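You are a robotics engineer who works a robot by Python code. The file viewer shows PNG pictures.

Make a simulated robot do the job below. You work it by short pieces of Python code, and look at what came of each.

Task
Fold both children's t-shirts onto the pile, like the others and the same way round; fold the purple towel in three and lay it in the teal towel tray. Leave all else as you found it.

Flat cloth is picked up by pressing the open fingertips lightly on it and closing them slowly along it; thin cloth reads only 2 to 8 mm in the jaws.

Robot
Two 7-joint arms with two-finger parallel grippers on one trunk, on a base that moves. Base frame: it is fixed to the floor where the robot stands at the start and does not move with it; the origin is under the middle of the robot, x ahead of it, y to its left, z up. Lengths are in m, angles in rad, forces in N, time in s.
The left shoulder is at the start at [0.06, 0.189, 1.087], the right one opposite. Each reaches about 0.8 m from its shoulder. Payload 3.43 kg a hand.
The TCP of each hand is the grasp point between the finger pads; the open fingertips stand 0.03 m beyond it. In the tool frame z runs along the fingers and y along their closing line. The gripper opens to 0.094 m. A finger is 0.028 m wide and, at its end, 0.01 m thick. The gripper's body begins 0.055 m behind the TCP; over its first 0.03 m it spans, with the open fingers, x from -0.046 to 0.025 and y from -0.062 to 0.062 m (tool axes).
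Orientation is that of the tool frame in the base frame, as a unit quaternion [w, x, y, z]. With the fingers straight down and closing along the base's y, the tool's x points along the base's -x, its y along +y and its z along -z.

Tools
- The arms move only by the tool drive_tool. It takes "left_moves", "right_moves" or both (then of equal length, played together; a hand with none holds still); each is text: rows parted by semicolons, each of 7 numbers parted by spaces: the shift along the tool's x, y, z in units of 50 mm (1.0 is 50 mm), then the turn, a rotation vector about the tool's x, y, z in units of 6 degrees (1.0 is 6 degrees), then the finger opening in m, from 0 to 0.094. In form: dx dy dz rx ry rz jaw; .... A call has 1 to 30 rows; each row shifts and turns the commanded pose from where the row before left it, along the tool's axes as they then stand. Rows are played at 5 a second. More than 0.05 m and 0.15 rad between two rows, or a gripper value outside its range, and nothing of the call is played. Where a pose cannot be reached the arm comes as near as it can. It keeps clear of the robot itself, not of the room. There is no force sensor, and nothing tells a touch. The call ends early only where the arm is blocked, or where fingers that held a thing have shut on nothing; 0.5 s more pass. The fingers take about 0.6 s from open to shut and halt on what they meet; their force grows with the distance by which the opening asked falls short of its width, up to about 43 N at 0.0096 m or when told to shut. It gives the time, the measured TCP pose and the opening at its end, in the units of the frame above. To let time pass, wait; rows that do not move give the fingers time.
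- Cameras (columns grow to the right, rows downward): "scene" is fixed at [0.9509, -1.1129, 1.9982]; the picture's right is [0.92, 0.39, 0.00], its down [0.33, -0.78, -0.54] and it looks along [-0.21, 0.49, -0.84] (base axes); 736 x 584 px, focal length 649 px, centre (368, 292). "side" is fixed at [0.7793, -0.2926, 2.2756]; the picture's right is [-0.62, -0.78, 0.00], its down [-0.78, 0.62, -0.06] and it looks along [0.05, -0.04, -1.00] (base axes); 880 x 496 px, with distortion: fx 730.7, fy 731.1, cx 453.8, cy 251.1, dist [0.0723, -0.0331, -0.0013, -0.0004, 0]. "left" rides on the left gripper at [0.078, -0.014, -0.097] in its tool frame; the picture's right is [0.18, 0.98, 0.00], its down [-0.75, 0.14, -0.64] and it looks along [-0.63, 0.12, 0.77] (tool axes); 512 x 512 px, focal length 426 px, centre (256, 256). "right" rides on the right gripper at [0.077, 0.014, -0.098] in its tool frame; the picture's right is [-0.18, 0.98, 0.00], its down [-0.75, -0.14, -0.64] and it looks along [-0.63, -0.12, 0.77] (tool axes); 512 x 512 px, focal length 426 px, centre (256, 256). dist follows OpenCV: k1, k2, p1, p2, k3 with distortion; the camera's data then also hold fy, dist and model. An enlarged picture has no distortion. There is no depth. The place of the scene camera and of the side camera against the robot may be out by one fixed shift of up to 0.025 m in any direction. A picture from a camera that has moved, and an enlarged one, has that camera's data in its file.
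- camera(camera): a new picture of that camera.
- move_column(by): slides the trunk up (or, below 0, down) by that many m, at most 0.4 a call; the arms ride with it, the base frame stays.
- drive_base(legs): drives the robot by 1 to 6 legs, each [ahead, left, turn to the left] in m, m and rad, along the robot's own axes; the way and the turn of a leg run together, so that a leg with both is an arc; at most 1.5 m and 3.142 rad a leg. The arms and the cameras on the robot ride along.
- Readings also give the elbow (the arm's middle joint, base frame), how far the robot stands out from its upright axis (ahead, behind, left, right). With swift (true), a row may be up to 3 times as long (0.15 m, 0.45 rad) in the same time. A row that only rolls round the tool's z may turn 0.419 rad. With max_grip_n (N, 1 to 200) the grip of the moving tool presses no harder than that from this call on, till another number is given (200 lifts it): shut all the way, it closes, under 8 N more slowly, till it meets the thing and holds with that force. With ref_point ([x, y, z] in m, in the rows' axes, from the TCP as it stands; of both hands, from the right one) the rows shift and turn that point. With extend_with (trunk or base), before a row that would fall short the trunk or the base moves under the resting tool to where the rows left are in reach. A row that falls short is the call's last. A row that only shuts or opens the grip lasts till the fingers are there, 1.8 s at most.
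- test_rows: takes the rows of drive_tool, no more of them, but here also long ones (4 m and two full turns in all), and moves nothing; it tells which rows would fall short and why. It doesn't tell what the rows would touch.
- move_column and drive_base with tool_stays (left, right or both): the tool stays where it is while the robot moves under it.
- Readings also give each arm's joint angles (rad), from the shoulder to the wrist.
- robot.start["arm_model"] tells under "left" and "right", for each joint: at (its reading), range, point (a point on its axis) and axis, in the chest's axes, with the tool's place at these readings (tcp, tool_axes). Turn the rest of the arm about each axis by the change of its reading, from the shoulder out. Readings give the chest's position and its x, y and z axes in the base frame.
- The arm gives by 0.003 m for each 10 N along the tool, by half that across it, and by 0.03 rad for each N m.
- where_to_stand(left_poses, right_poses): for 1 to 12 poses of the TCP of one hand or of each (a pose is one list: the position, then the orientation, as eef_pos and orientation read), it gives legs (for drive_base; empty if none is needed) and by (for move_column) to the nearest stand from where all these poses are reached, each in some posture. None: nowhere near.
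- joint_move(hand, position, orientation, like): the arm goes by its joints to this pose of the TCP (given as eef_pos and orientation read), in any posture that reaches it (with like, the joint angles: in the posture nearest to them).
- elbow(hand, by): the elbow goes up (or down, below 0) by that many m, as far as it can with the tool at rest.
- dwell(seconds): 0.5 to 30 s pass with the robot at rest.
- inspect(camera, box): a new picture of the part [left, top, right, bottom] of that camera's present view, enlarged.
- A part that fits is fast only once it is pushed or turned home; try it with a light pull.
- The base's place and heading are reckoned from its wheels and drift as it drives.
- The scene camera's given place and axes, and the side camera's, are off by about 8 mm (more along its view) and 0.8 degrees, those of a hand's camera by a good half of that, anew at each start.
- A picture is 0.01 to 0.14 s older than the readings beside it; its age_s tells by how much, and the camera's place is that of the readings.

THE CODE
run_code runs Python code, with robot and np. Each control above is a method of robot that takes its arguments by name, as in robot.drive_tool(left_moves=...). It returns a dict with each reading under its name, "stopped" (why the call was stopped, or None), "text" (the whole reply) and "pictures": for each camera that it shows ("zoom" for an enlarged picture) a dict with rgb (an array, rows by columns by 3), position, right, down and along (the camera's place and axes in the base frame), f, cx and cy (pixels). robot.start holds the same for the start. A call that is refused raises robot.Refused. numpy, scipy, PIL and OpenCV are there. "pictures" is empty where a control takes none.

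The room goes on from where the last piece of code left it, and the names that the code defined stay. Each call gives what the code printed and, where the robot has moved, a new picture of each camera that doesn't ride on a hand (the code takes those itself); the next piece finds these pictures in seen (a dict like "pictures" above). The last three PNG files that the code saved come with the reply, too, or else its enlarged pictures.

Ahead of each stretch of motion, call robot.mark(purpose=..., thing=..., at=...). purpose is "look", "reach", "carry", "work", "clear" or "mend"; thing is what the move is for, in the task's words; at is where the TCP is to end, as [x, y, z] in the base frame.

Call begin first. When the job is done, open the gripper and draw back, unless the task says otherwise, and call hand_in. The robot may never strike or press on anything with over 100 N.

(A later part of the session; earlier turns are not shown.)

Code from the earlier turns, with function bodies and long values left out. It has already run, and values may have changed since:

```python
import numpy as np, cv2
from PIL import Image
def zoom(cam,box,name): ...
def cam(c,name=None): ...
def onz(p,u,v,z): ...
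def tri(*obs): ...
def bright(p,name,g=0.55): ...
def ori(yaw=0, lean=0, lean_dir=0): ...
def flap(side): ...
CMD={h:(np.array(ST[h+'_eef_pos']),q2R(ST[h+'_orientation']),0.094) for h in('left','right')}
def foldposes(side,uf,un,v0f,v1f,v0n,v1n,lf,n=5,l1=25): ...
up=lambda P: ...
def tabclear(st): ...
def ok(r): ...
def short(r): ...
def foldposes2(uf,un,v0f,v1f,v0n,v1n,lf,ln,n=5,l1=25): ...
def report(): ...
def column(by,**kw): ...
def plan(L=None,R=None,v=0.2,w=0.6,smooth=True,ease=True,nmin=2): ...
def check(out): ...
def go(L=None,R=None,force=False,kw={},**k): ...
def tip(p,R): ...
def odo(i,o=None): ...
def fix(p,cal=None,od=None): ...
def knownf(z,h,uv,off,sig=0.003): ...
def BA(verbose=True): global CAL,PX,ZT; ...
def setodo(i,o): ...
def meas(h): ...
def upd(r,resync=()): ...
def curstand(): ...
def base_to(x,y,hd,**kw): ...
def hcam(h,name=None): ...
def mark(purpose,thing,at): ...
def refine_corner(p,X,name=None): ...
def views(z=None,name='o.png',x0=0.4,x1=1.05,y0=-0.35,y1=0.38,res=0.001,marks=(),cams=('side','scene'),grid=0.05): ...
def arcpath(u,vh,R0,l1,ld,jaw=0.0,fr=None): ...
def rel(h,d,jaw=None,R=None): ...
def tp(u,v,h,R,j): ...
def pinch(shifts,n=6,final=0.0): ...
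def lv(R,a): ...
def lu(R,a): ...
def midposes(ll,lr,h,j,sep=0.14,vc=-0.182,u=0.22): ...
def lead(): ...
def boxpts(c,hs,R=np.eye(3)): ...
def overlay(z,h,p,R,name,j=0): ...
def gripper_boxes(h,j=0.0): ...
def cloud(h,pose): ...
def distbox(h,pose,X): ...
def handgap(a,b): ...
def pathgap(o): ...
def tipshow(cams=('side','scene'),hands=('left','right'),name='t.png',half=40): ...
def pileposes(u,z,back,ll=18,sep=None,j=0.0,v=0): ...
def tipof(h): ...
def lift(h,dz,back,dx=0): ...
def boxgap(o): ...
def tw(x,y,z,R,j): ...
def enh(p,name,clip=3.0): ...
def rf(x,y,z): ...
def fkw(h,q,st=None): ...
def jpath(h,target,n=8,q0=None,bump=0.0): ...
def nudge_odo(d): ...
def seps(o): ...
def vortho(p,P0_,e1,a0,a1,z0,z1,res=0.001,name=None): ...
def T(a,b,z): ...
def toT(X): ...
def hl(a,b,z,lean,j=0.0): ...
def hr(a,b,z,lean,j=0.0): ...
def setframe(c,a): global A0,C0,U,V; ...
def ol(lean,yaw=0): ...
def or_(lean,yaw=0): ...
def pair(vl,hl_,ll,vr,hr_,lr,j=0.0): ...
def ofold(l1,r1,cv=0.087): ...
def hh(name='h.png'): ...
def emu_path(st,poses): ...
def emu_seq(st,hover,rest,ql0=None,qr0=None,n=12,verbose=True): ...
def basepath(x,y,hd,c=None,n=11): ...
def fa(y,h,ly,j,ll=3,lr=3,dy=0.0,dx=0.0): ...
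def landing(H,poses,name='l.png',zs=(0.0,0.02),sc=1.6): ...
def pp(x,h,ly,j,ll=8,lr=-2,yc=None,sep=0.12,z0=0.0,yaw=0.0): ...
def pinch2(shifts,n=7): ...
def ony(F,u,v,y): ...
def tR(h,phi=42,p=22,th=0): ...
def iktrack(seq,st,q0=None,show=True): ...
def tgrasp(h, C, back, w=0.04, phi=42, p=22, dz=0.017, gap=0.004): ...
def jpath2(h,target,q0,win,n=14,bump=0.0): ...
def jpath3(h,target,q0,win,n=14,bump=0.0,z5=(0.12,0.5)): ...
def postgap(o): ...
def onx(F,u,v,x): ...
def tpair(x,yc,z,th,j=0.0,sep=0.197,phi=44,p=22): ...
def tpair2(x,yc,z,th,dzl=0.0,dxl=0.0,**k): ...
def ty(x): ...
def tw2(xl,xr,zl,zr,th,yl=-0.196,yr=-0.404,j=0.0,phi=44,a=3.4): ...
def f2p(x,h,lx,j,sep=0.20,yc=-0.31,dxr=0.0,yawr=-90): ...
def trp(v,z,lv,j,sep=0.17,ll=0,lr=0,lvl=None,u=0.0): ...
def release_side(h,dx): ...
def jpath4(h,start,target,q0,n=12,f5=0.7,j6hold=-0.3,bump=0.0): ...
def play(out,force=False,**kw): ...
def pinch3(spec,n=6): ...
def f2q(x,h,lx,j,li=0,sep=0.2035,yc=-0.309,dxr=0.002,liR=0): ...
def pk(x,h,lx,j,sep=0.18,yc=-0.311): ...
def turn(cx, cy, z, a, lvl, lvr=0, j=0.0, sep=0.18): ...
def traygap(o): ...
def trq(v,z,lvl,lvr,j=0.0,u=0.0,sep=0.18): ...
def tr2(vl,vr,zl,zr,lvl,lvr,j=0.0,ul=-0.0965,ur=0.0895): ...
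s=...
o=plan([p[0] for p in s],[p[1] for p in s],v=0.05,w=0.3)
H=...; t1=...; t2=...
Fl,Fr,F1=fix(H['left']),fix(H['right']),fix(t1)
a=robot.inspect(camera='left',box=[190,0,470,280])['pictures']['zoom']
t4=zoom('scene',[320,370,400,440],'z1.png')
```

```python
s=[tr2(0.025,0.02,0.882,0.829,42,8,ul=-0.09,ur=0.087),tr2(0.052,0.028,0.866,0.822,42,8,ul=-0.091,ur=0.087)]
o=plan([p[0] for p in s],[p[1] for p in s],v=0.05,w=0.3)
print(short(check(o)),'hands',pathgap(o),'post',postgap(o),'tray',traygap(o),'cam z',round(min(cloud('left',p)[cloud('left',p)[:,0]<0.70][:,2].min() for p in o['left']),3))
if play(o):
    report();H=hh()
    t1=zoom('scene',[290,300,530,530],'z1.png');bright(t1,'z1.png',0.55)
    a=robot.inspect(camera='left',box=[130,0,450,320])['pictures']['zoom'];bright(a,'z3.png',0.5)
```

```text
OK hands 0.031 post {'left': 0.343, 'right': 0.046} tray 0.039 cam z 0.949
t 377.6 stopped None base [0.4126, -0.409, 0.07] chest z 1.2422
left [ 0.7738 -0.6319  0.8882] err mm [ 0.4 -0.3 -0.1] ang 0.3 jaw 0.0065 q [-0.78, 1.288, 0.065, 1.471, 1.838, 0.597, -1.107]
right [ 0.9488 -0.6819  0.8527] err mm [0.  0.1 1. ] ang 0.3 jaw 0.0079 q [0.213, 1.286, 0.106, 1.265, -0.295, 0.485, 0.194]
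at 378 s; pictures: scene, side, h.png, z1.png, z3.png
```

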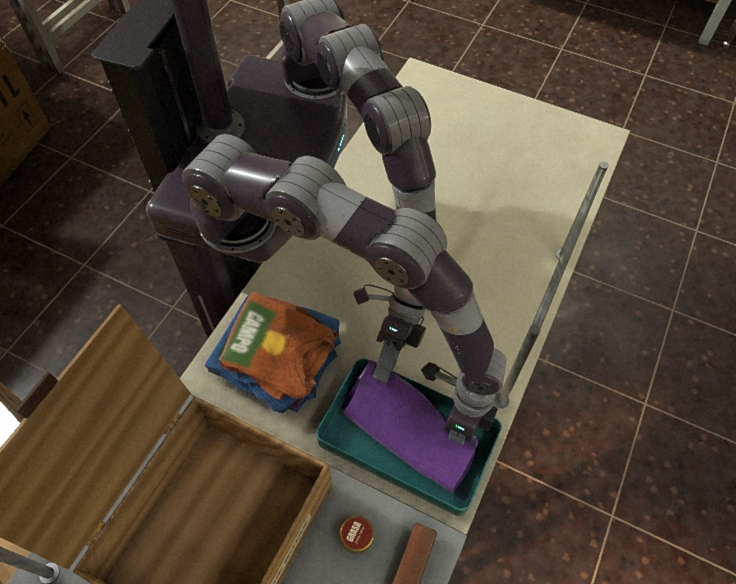

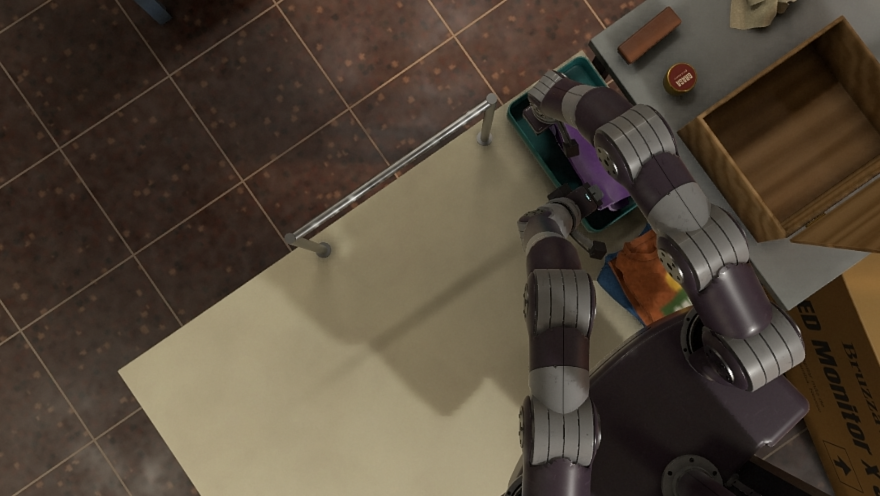

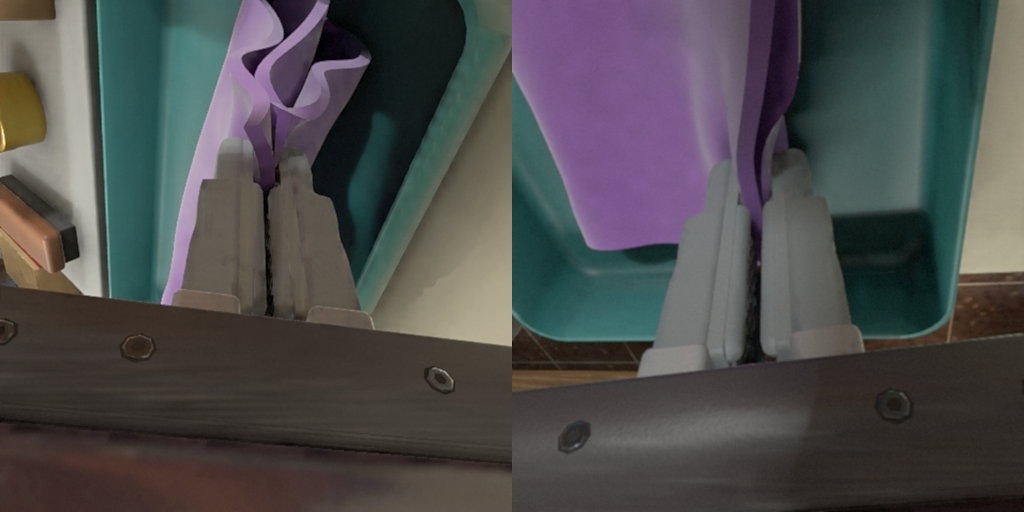

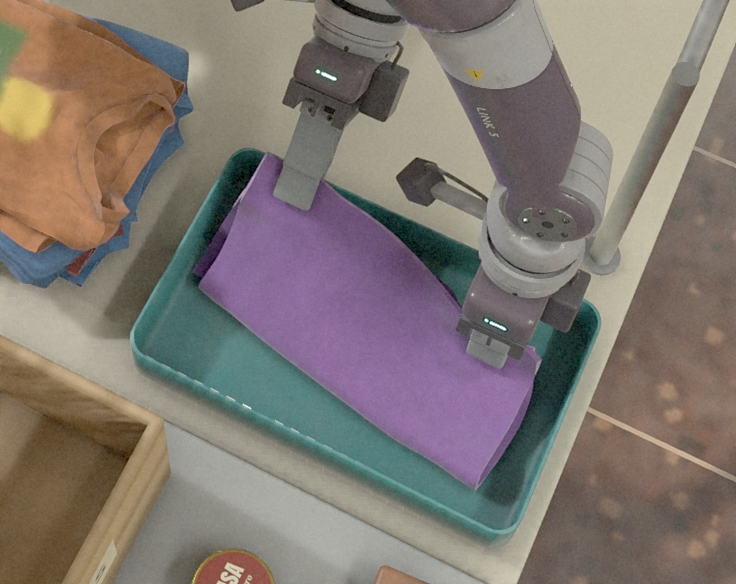

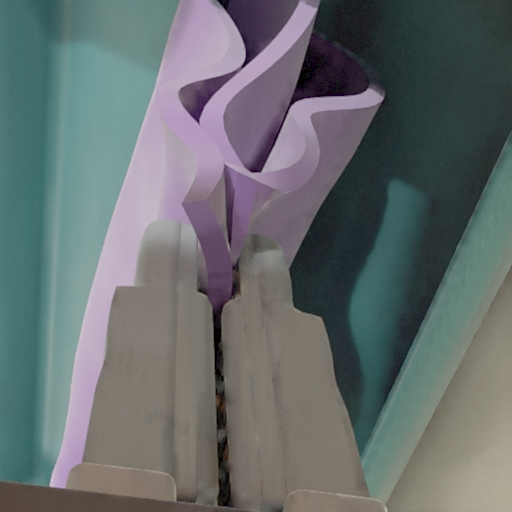

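```python
s=[tr2(0.052,0.028,0.845,0.821,42,8,ul=-0.093,ur=0.089),tr2(0.042,0.027,0.826,0.819,42,8,ul=-0.094,ur=0.09),tr2(0.02,0.025,0.819,0.818,38,8,ul=-0.093,ur=0.092)]
o=plan([p[0] for p in s],[p[1] for p in s],v=0.04,w=0.3)
print(short(check(o)),'hands',pathgap(o),'post',postgap(o),'tray',traygap(o),'cam z',round(min(cloud('left',p)[cloud('left',p)[:,0]<0.70][:,2].min() for p in o['left']),3))
if traygap(o)>0.01 and play(o):
    report();H=hh()
    t1=zoom('scene',[290,300,530,530],'z1.png');bright(t1,'z1.png',0.55)
    a=robot.inspect(camera='left',box=[60,0,450,390])['pictures']['zoom'];bright(a,'z3.png',0.5)
```

```text
OK hands 0.038 post {'left': 0.343, 'right': 0.045} tray 0.022 cam z 0.906
t 380.1 stopped None base [0.4126, -0.409, 0.07] chest z 1.2422
left [ 0.7702 -0.6651  0.8428] err mm [0.8 0.  0.2] ang 0.4 jaw 0.0062 q [-0.86, 1.473, -0.005, 1.265, 1.702, 0.487, -0.876]
right [ 0.9537 -0.6849  0.8484] err mm [0.1 0.4 0.7] ang 0.3 jaw 0.0079 q [0.218, 1.321, 0.091, 1.22, -0.281, 0.518, 0.175]
at 380 s; pictures: scene, side, h.png, z1.png, z3.png
```

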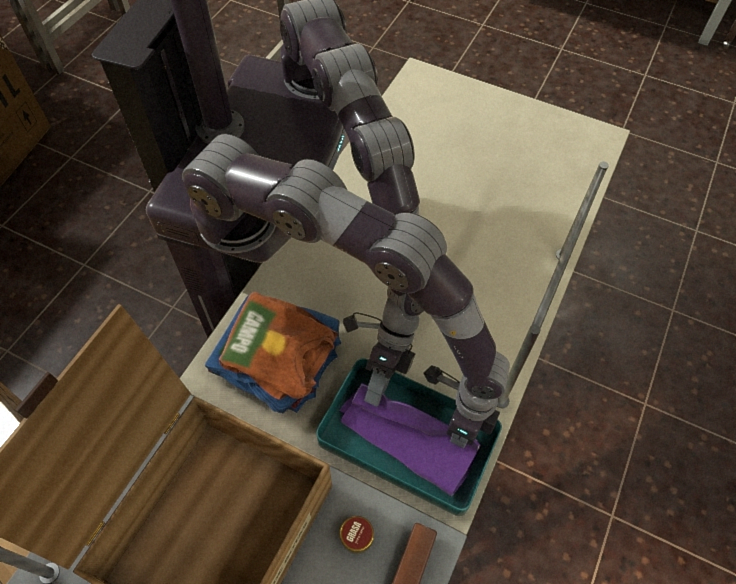

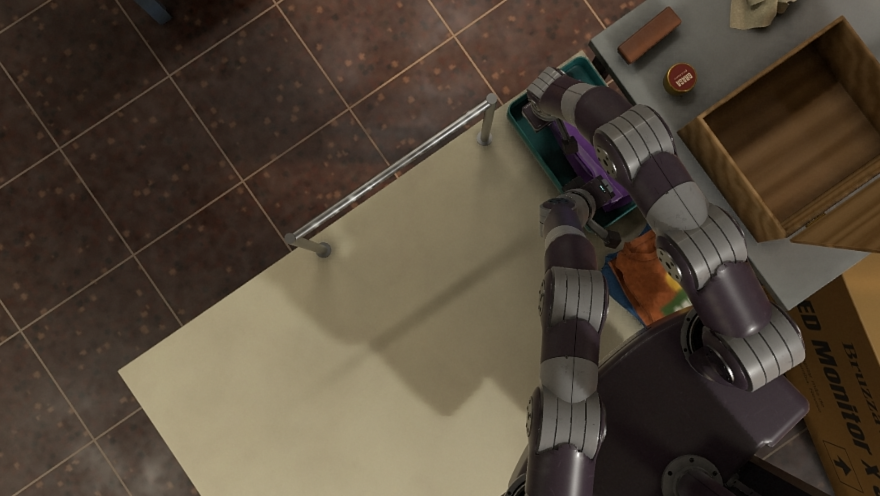

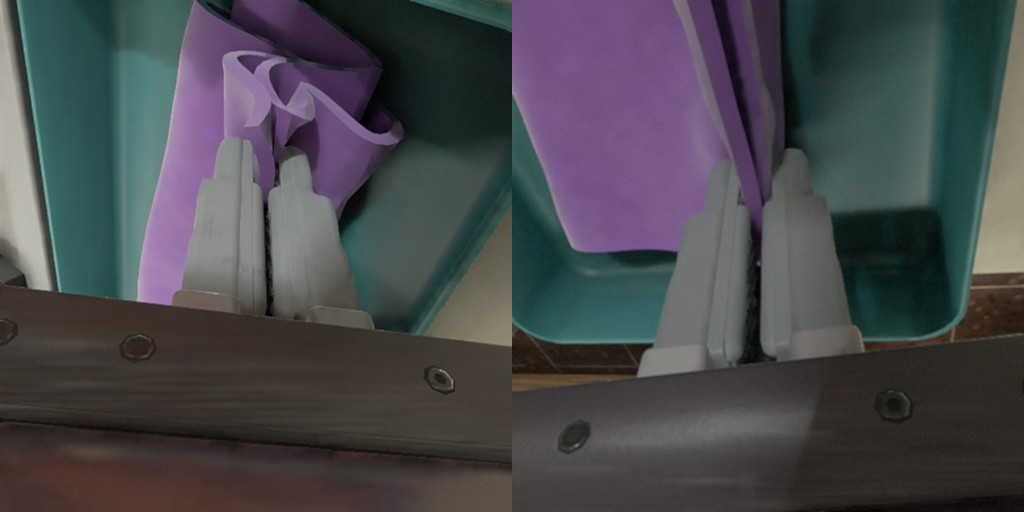

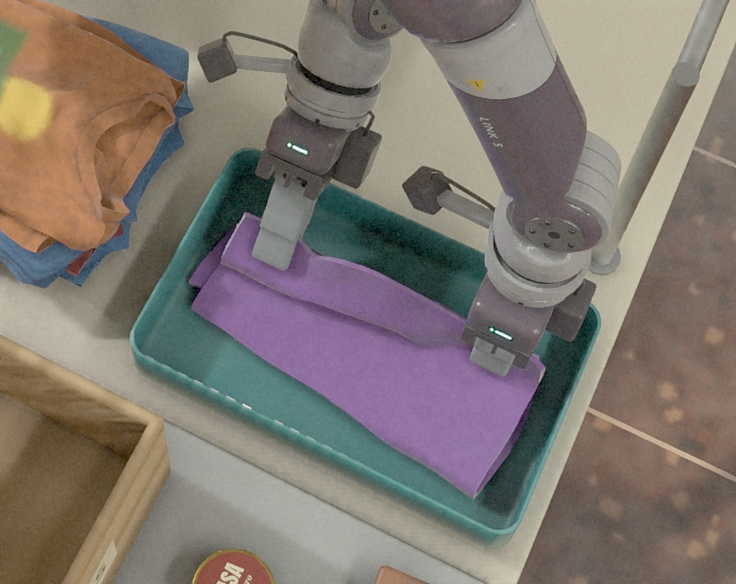

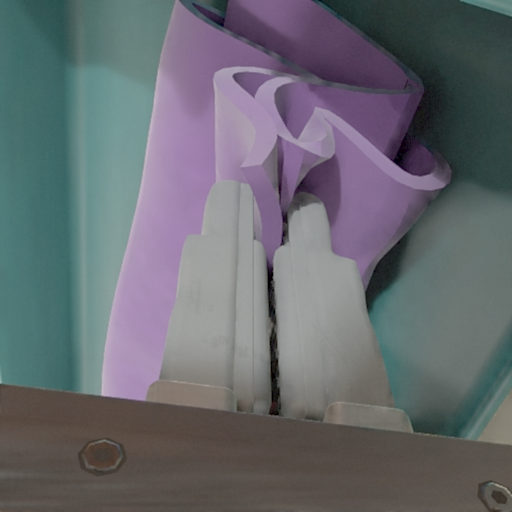

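```python
mark('mend','purple towel: lay its near end flat in the tray',tr2(0.038,0.026,0.822,0.819,38,8)[0][0])
s=[tr2(0.015,0.018,0.87,0.835,38,8,ul=-0.088,ur=0.093),tr2(-0.02,0.006,0.905,0.85,40,8,ul=-0.081,ur=0.094),tr2(-0.048,0.0,0.904,0.852,42,8,ul=-0.079,ur=0.094),tr2(-0.049,0.002,0.886,0.846,42,8,ul=-0.081,ur=0.094)]
o=plan([p[0] for p in s],[p[1] for p in s],v=[0.07,0.07,0.05,0.04],w=0.3)
print(short(check(o)),'hands',pathgap(o),'post',postgap(o),'tray',traygap(o),'box',boxgap(o),[round(float(np.linalg.norm(a[0]+0.03*a[1][:,2]-b[0]-0.03*b[1][:,2])),3) for a,b in s])
if traygap(o)>0.01 and pathgap(o)>0.012 and play(o):
    report();H=hh()
    t1=zoom('scene',[290,300,530,530],'z1.png');bright(t1,'z1.png',0.55)
    a=robot.inspect(camera='left',box=[130,0,500,370])['pictures']['zoom'];bright(a,'z3.png',0.5)
```

```text
OK hands 0.019 post {'left': 0.382, 'right': 0.048} tray 0.04 box 0.095 [0.184, 0.185, 0.187, 0.187]
t 383.2 stopped None base [0.4126, -0.409, 0.07] chest z 1.2422
left [ 0.7784 -0.7331  0.908 ] err mm [ 1.  -0.  -0.3] ang 0.8 jaw 0.0065 q [-0.932, 1.452, -0.099, 1.161, 1.443, 0.487, -0.492]
right [ 0.9545 -0.7087  0.8762] err mm [ 0.3 -0.3  0.5] ang 0.5 jaw 0.0082 q [0.265, 1.253, 0.086, 1.257, -0.271, 0.55, 0.112]
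at 383 s; pictures: scene, side, h.png, z1.png, z3.png
```

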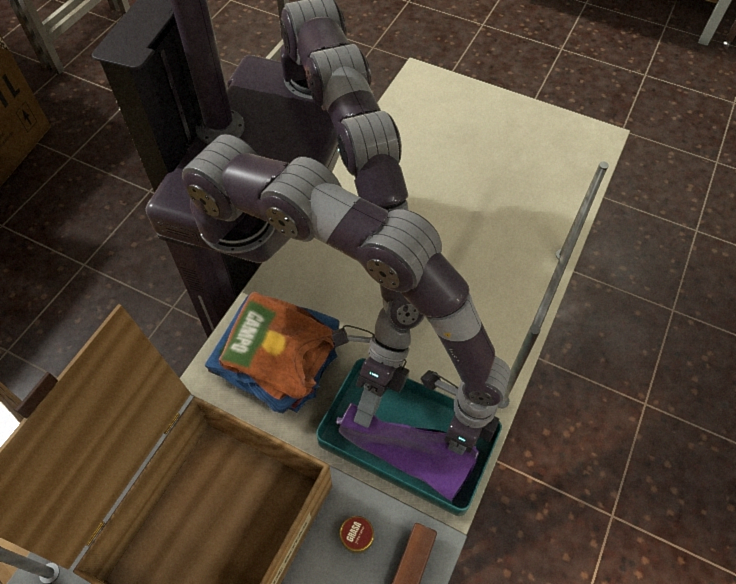

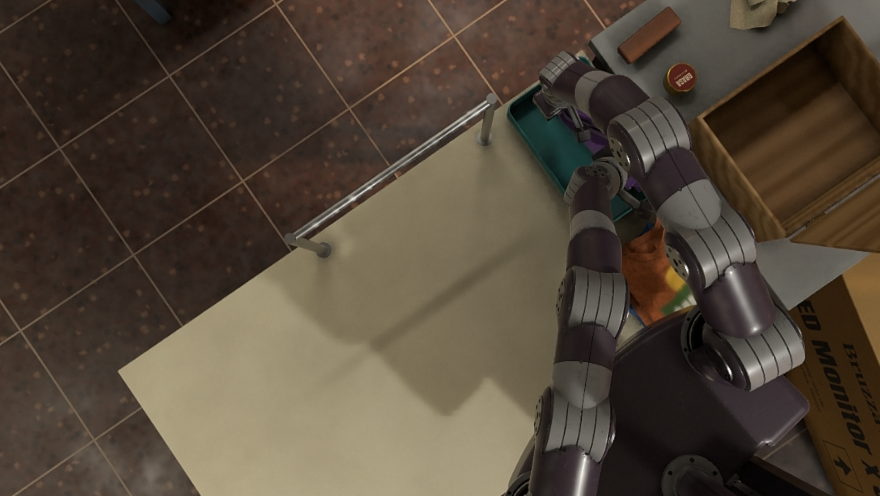

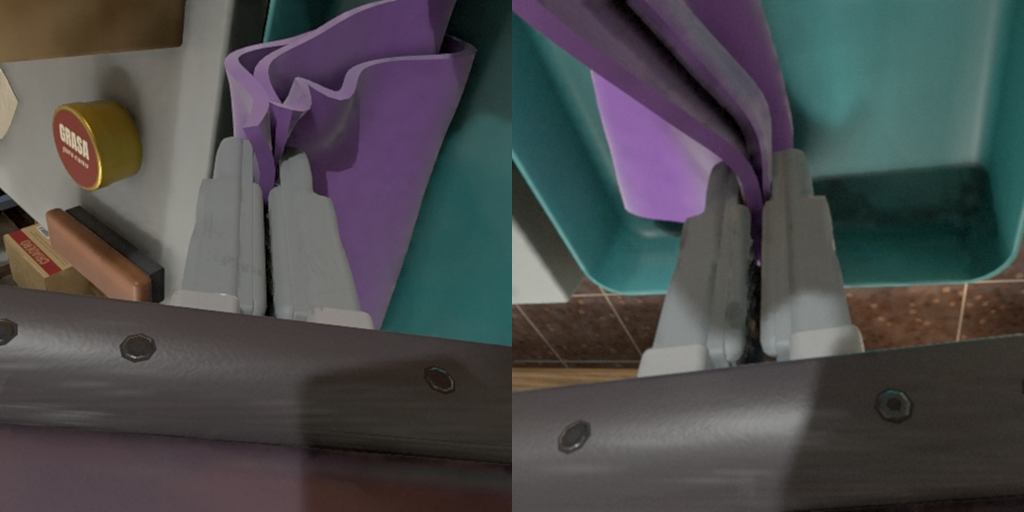

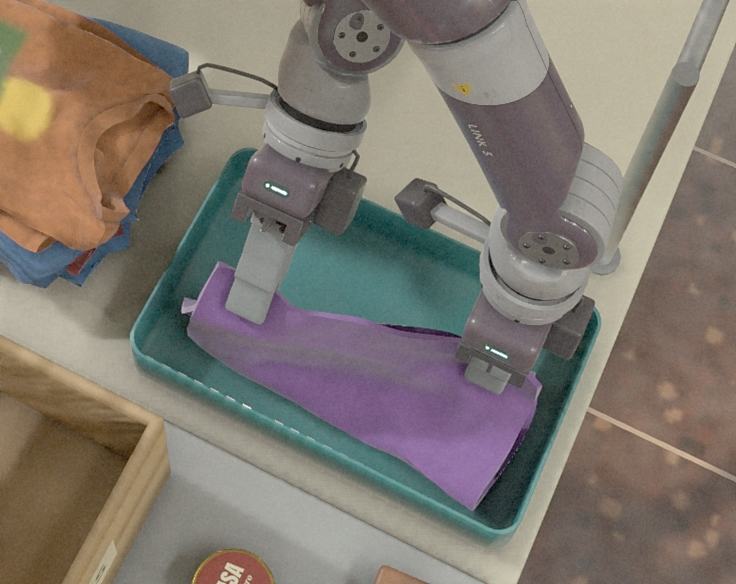

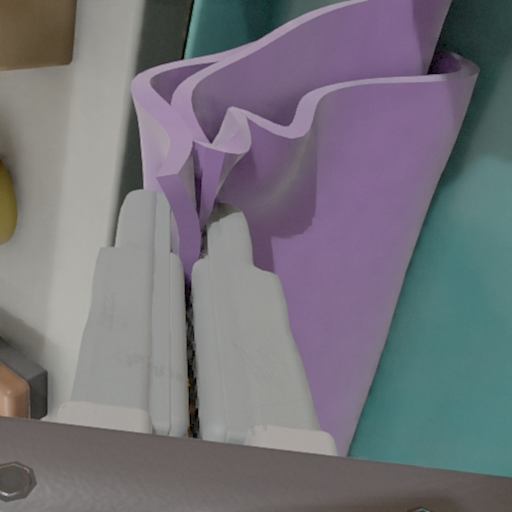

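```python
Fl,Fr,F1=fix(H['left']),fix(H['right']),fix(t1)
for z in(0.787,0.8,0.815):print('M foot',np.round(onz(Fl,476,50,z),3),'mid',np.round(onz(Fl,420,215,z),3),np.round(onz(Fl,382,325,z),3),'scene F2 foot',np.round(onz(F1,205,352,z),3),np.round(onz(F1,330,425,z),3),np.round(onz(F1,475,508,z),3))
print(tipof('left'),tipof('right'))
```

```text
M foot [ 0.732 -0.724  0.787] mid [ 0.809 -0.718  0.787] [ 0.885 -0.712  0.787] scene F2 foot [ 0.75  -0.759  0.787] [ 0.858 -0.773  0.787] [ 0.977 -0.788  0.787]
M foot [ 0.731 -0.721  0.8  ] mid [ 0.802 -0.715  0.8  ] [ 0.874 -0.709  0.8  ] scene F2 foot [ 0.752 -0.763  0.8  ] [ 0.859 -0.777  0.8  ] [ 0.977 -0.791  0.8  ]
M foot [ 0.729 -0.717  0.815] mid [ 0.795 -0.712  0.815] [ 0.861 -0.706  0.815] scene F2 foot [ 0.754 -0.767  0.815] [ 0.86  -0.781  0.815] [ 0.977 -0.796  0.815]
[ 0.7762 -0.7531  0.886 ] [ 0.954  -0.7126  0.846 ]
at 383 s; pictures: none, as the robot has not moved
```

```python
s=[tr2(-0.012,0.010,0.882,0.838,42,8,ul=-0.088,ur=0.093),tr2(0.02,0.02,0.866,0.828,42,8,ul=-0.09,ur=0.092),tr2(0.042,0.026,0.843,0.821,40,8,ul=-0.092,ur=0.092),tr2(0.050,0.028,0.824,0.818,36,8,ul=-0.093,ur=0.092)]
o=plan([p[0] for p in s],[p[1] for p in s],v=[0.06,0.06,0.05,0.04],w=0.3)
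print(short(check(o)),'hands',pathgap(o),'post',postgap(o),'tray',traygap(o),[round(float(np.linalg.norm(a[0]+0.03*a[1][:,2]-b[0]-0.03*b[1][:,2])),3) for a,b in s])
if traygap(o)>0.008 and pathgap(o)>0.012 and play(o):
    report();H=hh()
    t1=zoom('scene',[290,300,530,530],'z1.png');bright(t1,'z1.png',0.55)
    a=robot.inspect(camera='left',box=[60,0,450,390])['pictures']['zoom'];bright(a,'z3.png',0.5)
```

```text
OK hands 0.022 post {'left': 0.357, 'right': 0.045} tray 0.022 [0.188, 0.186, 0.186, 0.186]
t 386.4 stopped None base [0.4126, -0.409, 0.07] chest z 1.2422
left [ 0.7718 -0.6364  0.8482] err mm [ 0.7 -0.4 -0.1] ang 0.3 jaw 0.0062 q [-0.824, 1.374, 0.086, 1.325, 1.707, 0.476, -0.937]
right [ 0.9544 -0.6818  0.8481] err mm [0.6 0.5 0.4] ang 0.3 jaw 0.0079 q [0.211, 1.318, 0.099, 1.213, -0.279, 0.522, 0.18]
at 386 s; pictures: scene, side, h.png, z1.png, z3.png
```

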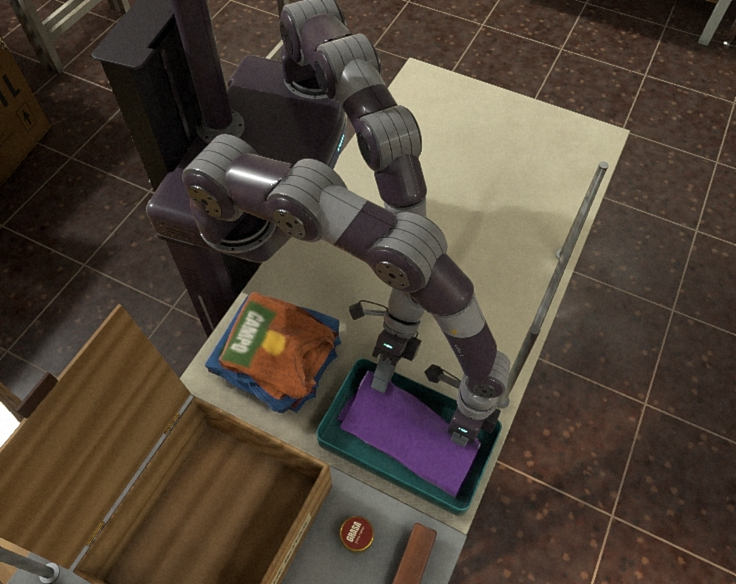

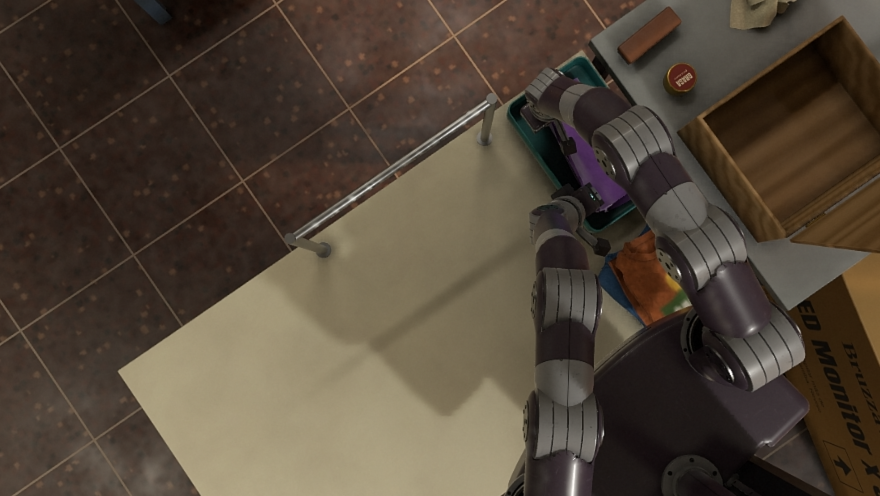

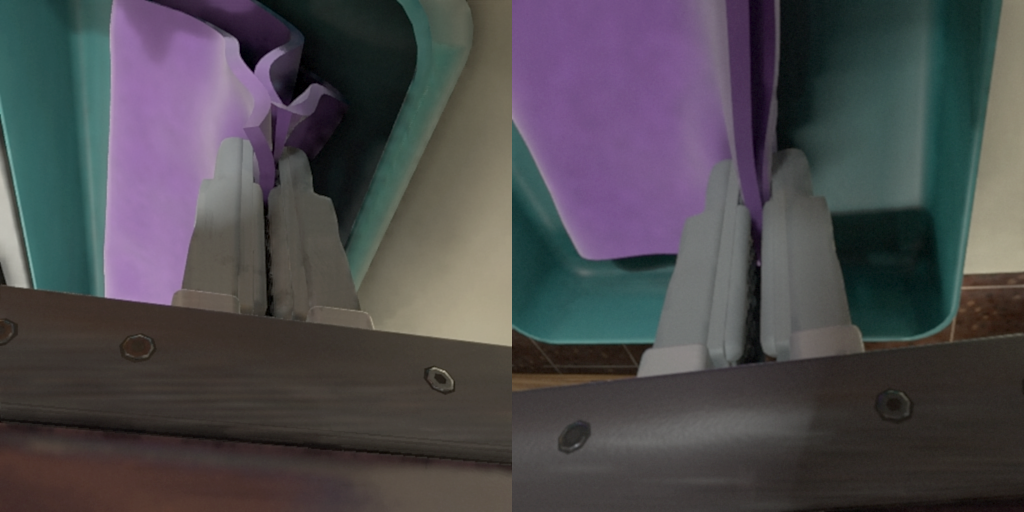

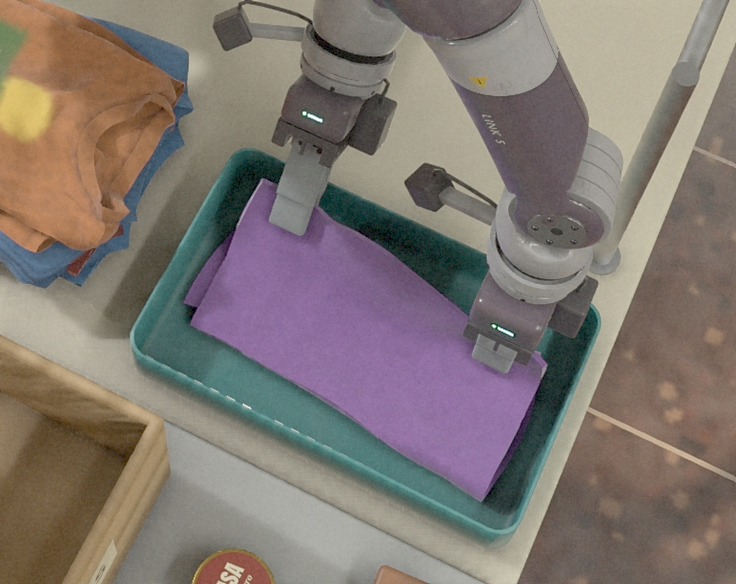

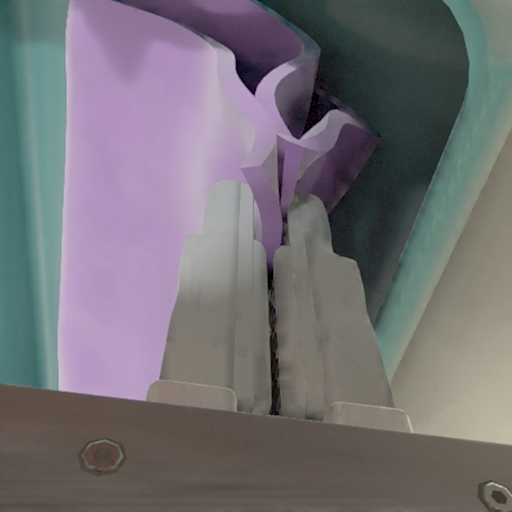

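```python
def wj(p,j): return (p[0],p[1],j)
s=[tr2(0.053,0.042,0.829,0.819,32,6,0.03,ul=-0.093,ur=0.091),tr2(0.064,0.058,0.844,0.828,30,3,0.03,ul=-0.093,ur=0.090),tr2(0.078,0.062,0.875,0.86,28,0,0.03,ul=-0.097,ur=0.085),tr2(0.10,0.06,0.95,0.95,22,0,0.04,ul=-0.11,ur=0.06)]
o=plan([p[0] for p in s],[p[1] for p in s],v=[0.03,0.04,0.07,0.14],w=0.4)
print(short(check(o)),'hands',pathgap(o),'post',postgap(o),'tray',traygap({'left':o['left']}),traygap({'right':o['right']}))
mark('clear','purple towel',s[-1][1][0])
if traygap(o)>0.004 and pathgap(o)>0.012 and postgap(o)['right']>0.015 and play(o):
    report();H=hh()
    t1=zoom('scene',[290,300,530,530],'z1.png');bright(t1,'z1.png',0.55)
```

```text
OK hands 0.035 post {'left': 0.365, 'right': 0.035} tray 0.002 0.003
at 386 s; pictures: scene, side
```

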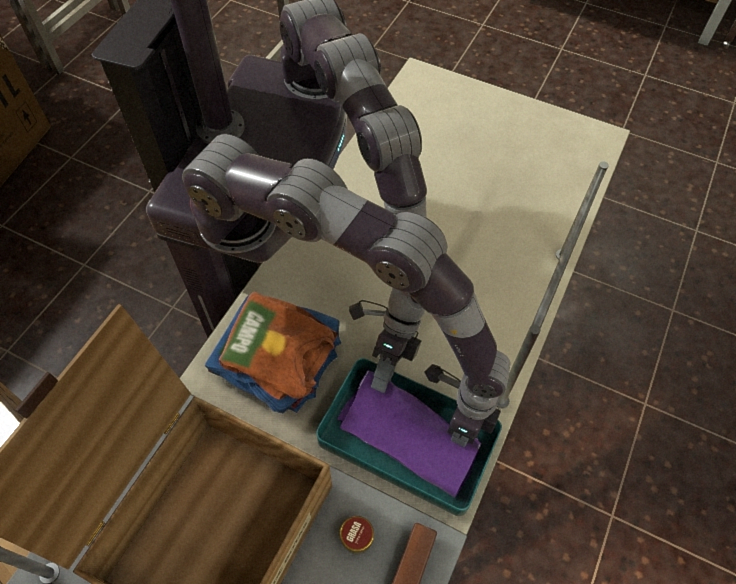

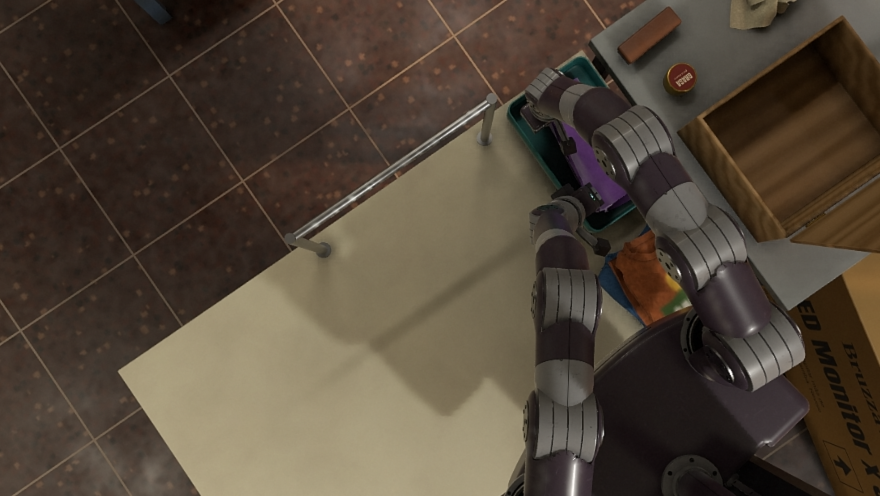

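```python
s=[tr2(0.049,0.039,0.829,0.819,32,6,0.026,ul=-0.093,ur=0.091),tr2(0.057,0.052,0.846,0.829,30,3,0.026,ul=-0.093,ur=0.090),tr2(0.072,0.058,0.877,0.862,28,0,0.026,ul=-0.097,ur=0.085),tr2(0.10,0.06,0.95,0.95,22,0,0.04,ul=-0.11,ur=0.06)]
o=plan([p[0] for p in s],[p[1] for p in s],v=[0.02,0.04,0.07,0.14],w=0.3)
print(len(o['left']),short(check(o)),'hands',pathgap(o),'post',postgap(o),'tray',traygap({'left':o['left']}),traygap({'right':o['right']}))
mark('clear','purple towel',s[-1][1][0])
if traygap(o)>0.006 and pathgap(o)>0.012 and postgap(o)['right']>0.015 and play(o):
    report();H=hh()
    t1=zoom('scene',[290,300,530,530],'z1.png');bright(t1,'z1.png',0.55)
```

```text
12 OK hands 0.035 post {'left': 0.366, 'right': 0.04} tray 0.011 0.01
t 389.3 stopped None base [0.4126, -0.409, 0.07] chest z 1.2422
left [ 0.7566 -0.5918  0.9787] err mm [-0.2 -0.4  0.9] ang 0.3 jaw 0.0384 q [-0.85, 0.986, -0.059, 1.759, 0.979, 0.344, -0.208]
right [ 0.9238 -0.6534  0.9806] err mm [ 0.3 -0.7  0.6] ang 0.2 jaw 0.0384 q [0.22, 0.873, 0.134, 1.583, 0.003, 0.548, -0.077]
at 389 s; pictures: scene, side, h.png, z1.png
```

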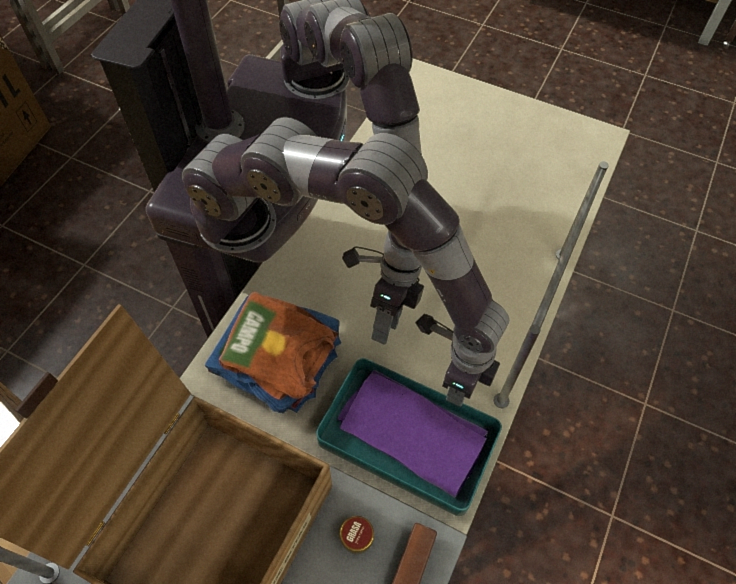

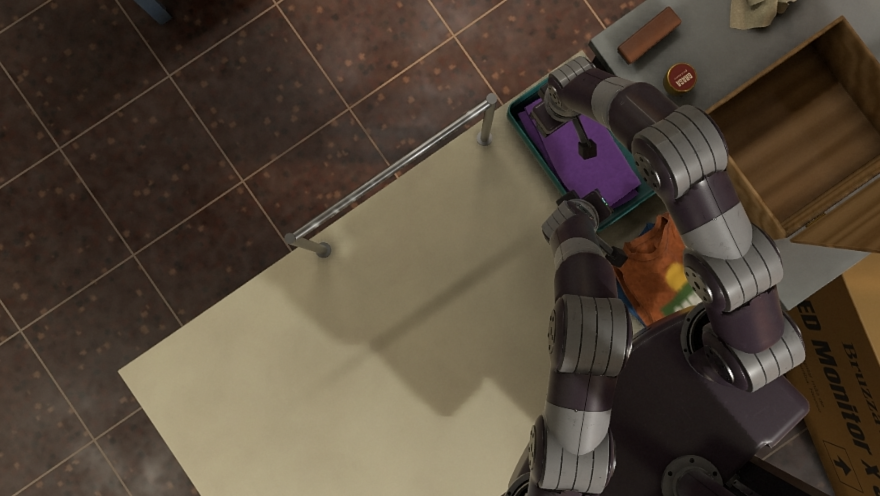

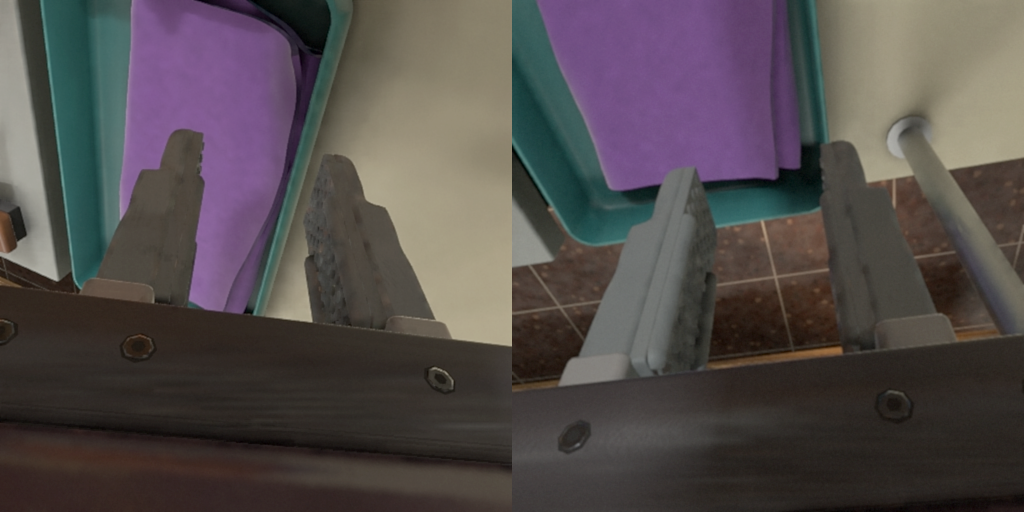

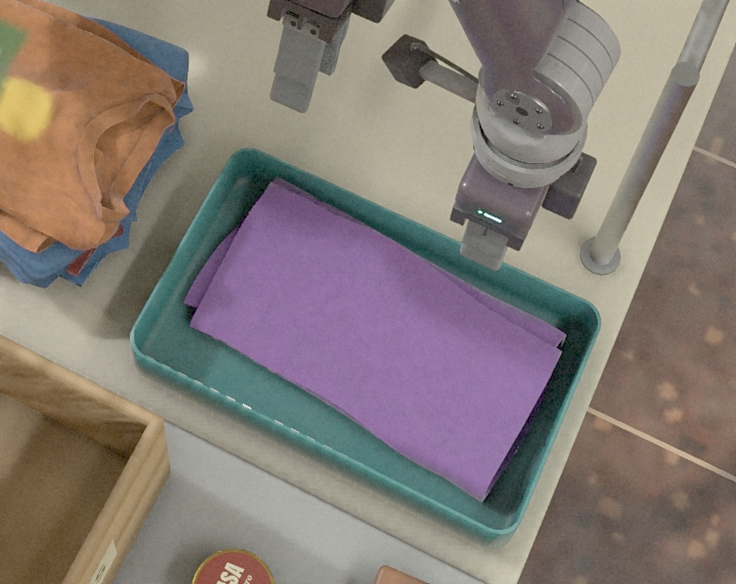

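```python
fl=tw(0.76,-0.20,1.0,ori(0,8,0),0.08);fr=tw(0.80,-0.44,1.0,ori(0,5,0),0.08)
o=plan([fl],[fr],v=0.22,w=0.6)
print(len(o['left']),short(check(o)),'hands',pathgap(o),'post',postgap(o))
mark('clear','hands away from the towel and the pile',fr[0])
if pathgap(o)>0.015 and min(postgap(o).values())>0.03 and play(o):
    report()
    zb1=zoom('scene',[195,280,355,420],'z1.png');bright(zb1,'z1.png',0.6)
    P=views(z=0.86,x0=0.40,x1=0.72,y0=-0.82,y1=-0.50,res=0.0005,grid=0.025)
```

```text
10 OK hands 0.038 post {'left': 0.227, 'right': 0.056}
t 392.9 stopped None base [0.4126, -0.409, 0.07] chest z 1.2496
left [ 0.7554 -0.1989  1.0309] err mm [-0.4  1.1  1.2] ang 0.2 jaw 0.0811 q [-0.026, 0.585, -0.012, 2.419, 0.71, 0.01, -0.77]
right [ 0.7981 -0.4402  1.0305] err mm [ 0.8 -0.2  0.6] ang 0.3 jaw 0.0785 q [-0.382, 0.494, 0.281, 2.023, -0.141, 0.264, 0.607]
at 393 s; pictures: scene, side, z1.png, o.png
```

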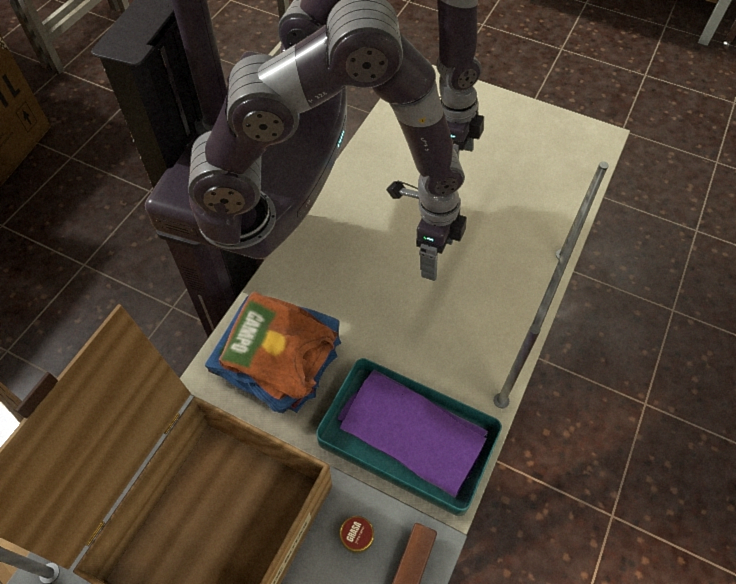

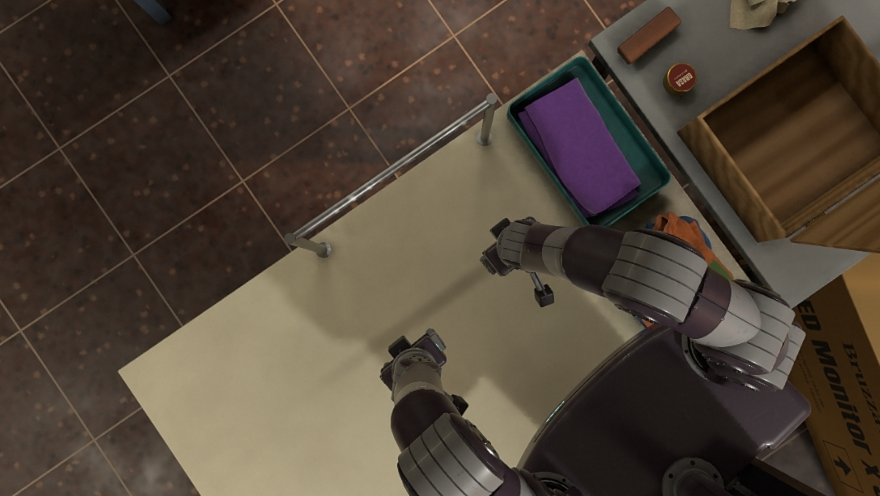

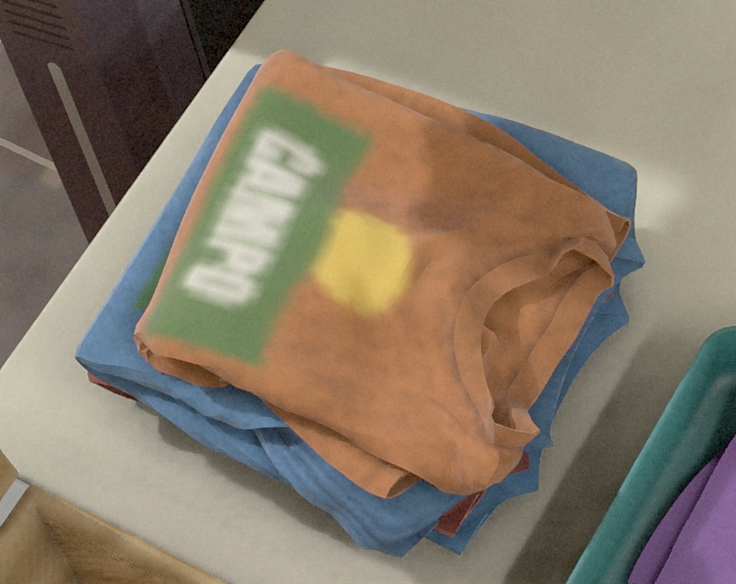

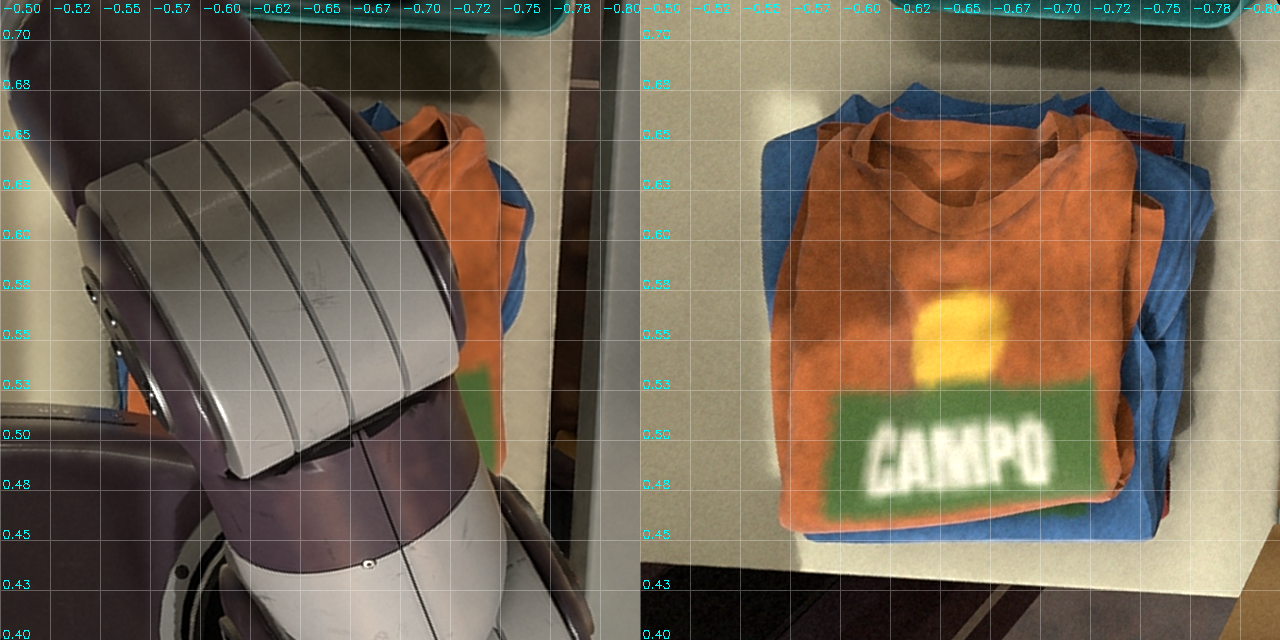

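```python
c=curstand();tx,ty_=c[0]-0.27*np.cos(c[2]),c[1]-0.27*np.sin(c[2])+0.03
print(np.array([tabclear(s) for s in basepath(tx,ty_,np.degrees(c[2]))]).min(0))
mark('clear','draw back from the table',CMD['right'][0]+np.array([tx-c[0],ty_-c[1],0]))
base_to(tx,ty_,np.degrees(c[2]));report()
now={k:cam(k) for k in('scene','side')}
s0=robot.start['pictures']
Image.fromarray(np.hstack([s0['scene']['rgb'],now['scene']['rgb']])).save('c1.png')
Image.fromarray(np.hstack([s0['side']['rgb'],now['side']['rgb']])).save('c2.png')
P=views(z=0.84,x0=0.40,x1=1.05,y0=-0.85,y1=-0.50,res=0.0007,grid=0.05)
im=np.array(Image.open('o.png'));Image.fromarray((255*(im/255.)**0.7).astype(np.uint8)).save('o.png')
```

```text
[0.0504 0.0415]
t 395.4 stopped None base [0.1412, -0.4005, 0.078] chest z 1.2495
left [ 0.4851 -0.1918  1.0311] err mm [0. 0. 0.] ang 0.0 jaw 0.0811 q [-0.026, 0.585, -0.012, 2.417, 0.71, 0.01, -0.77]
right [ 0.5277 -0.433   1.0306] err mm [0. 0. 0.] ang 0.0 jaw 0.0785 q [-0.382, 0.496, 0.281, 2.021, -0.141, 0.265, 0.606]
at 395 s; pictures: scene, side, c1.png, c2.png, o.png
```

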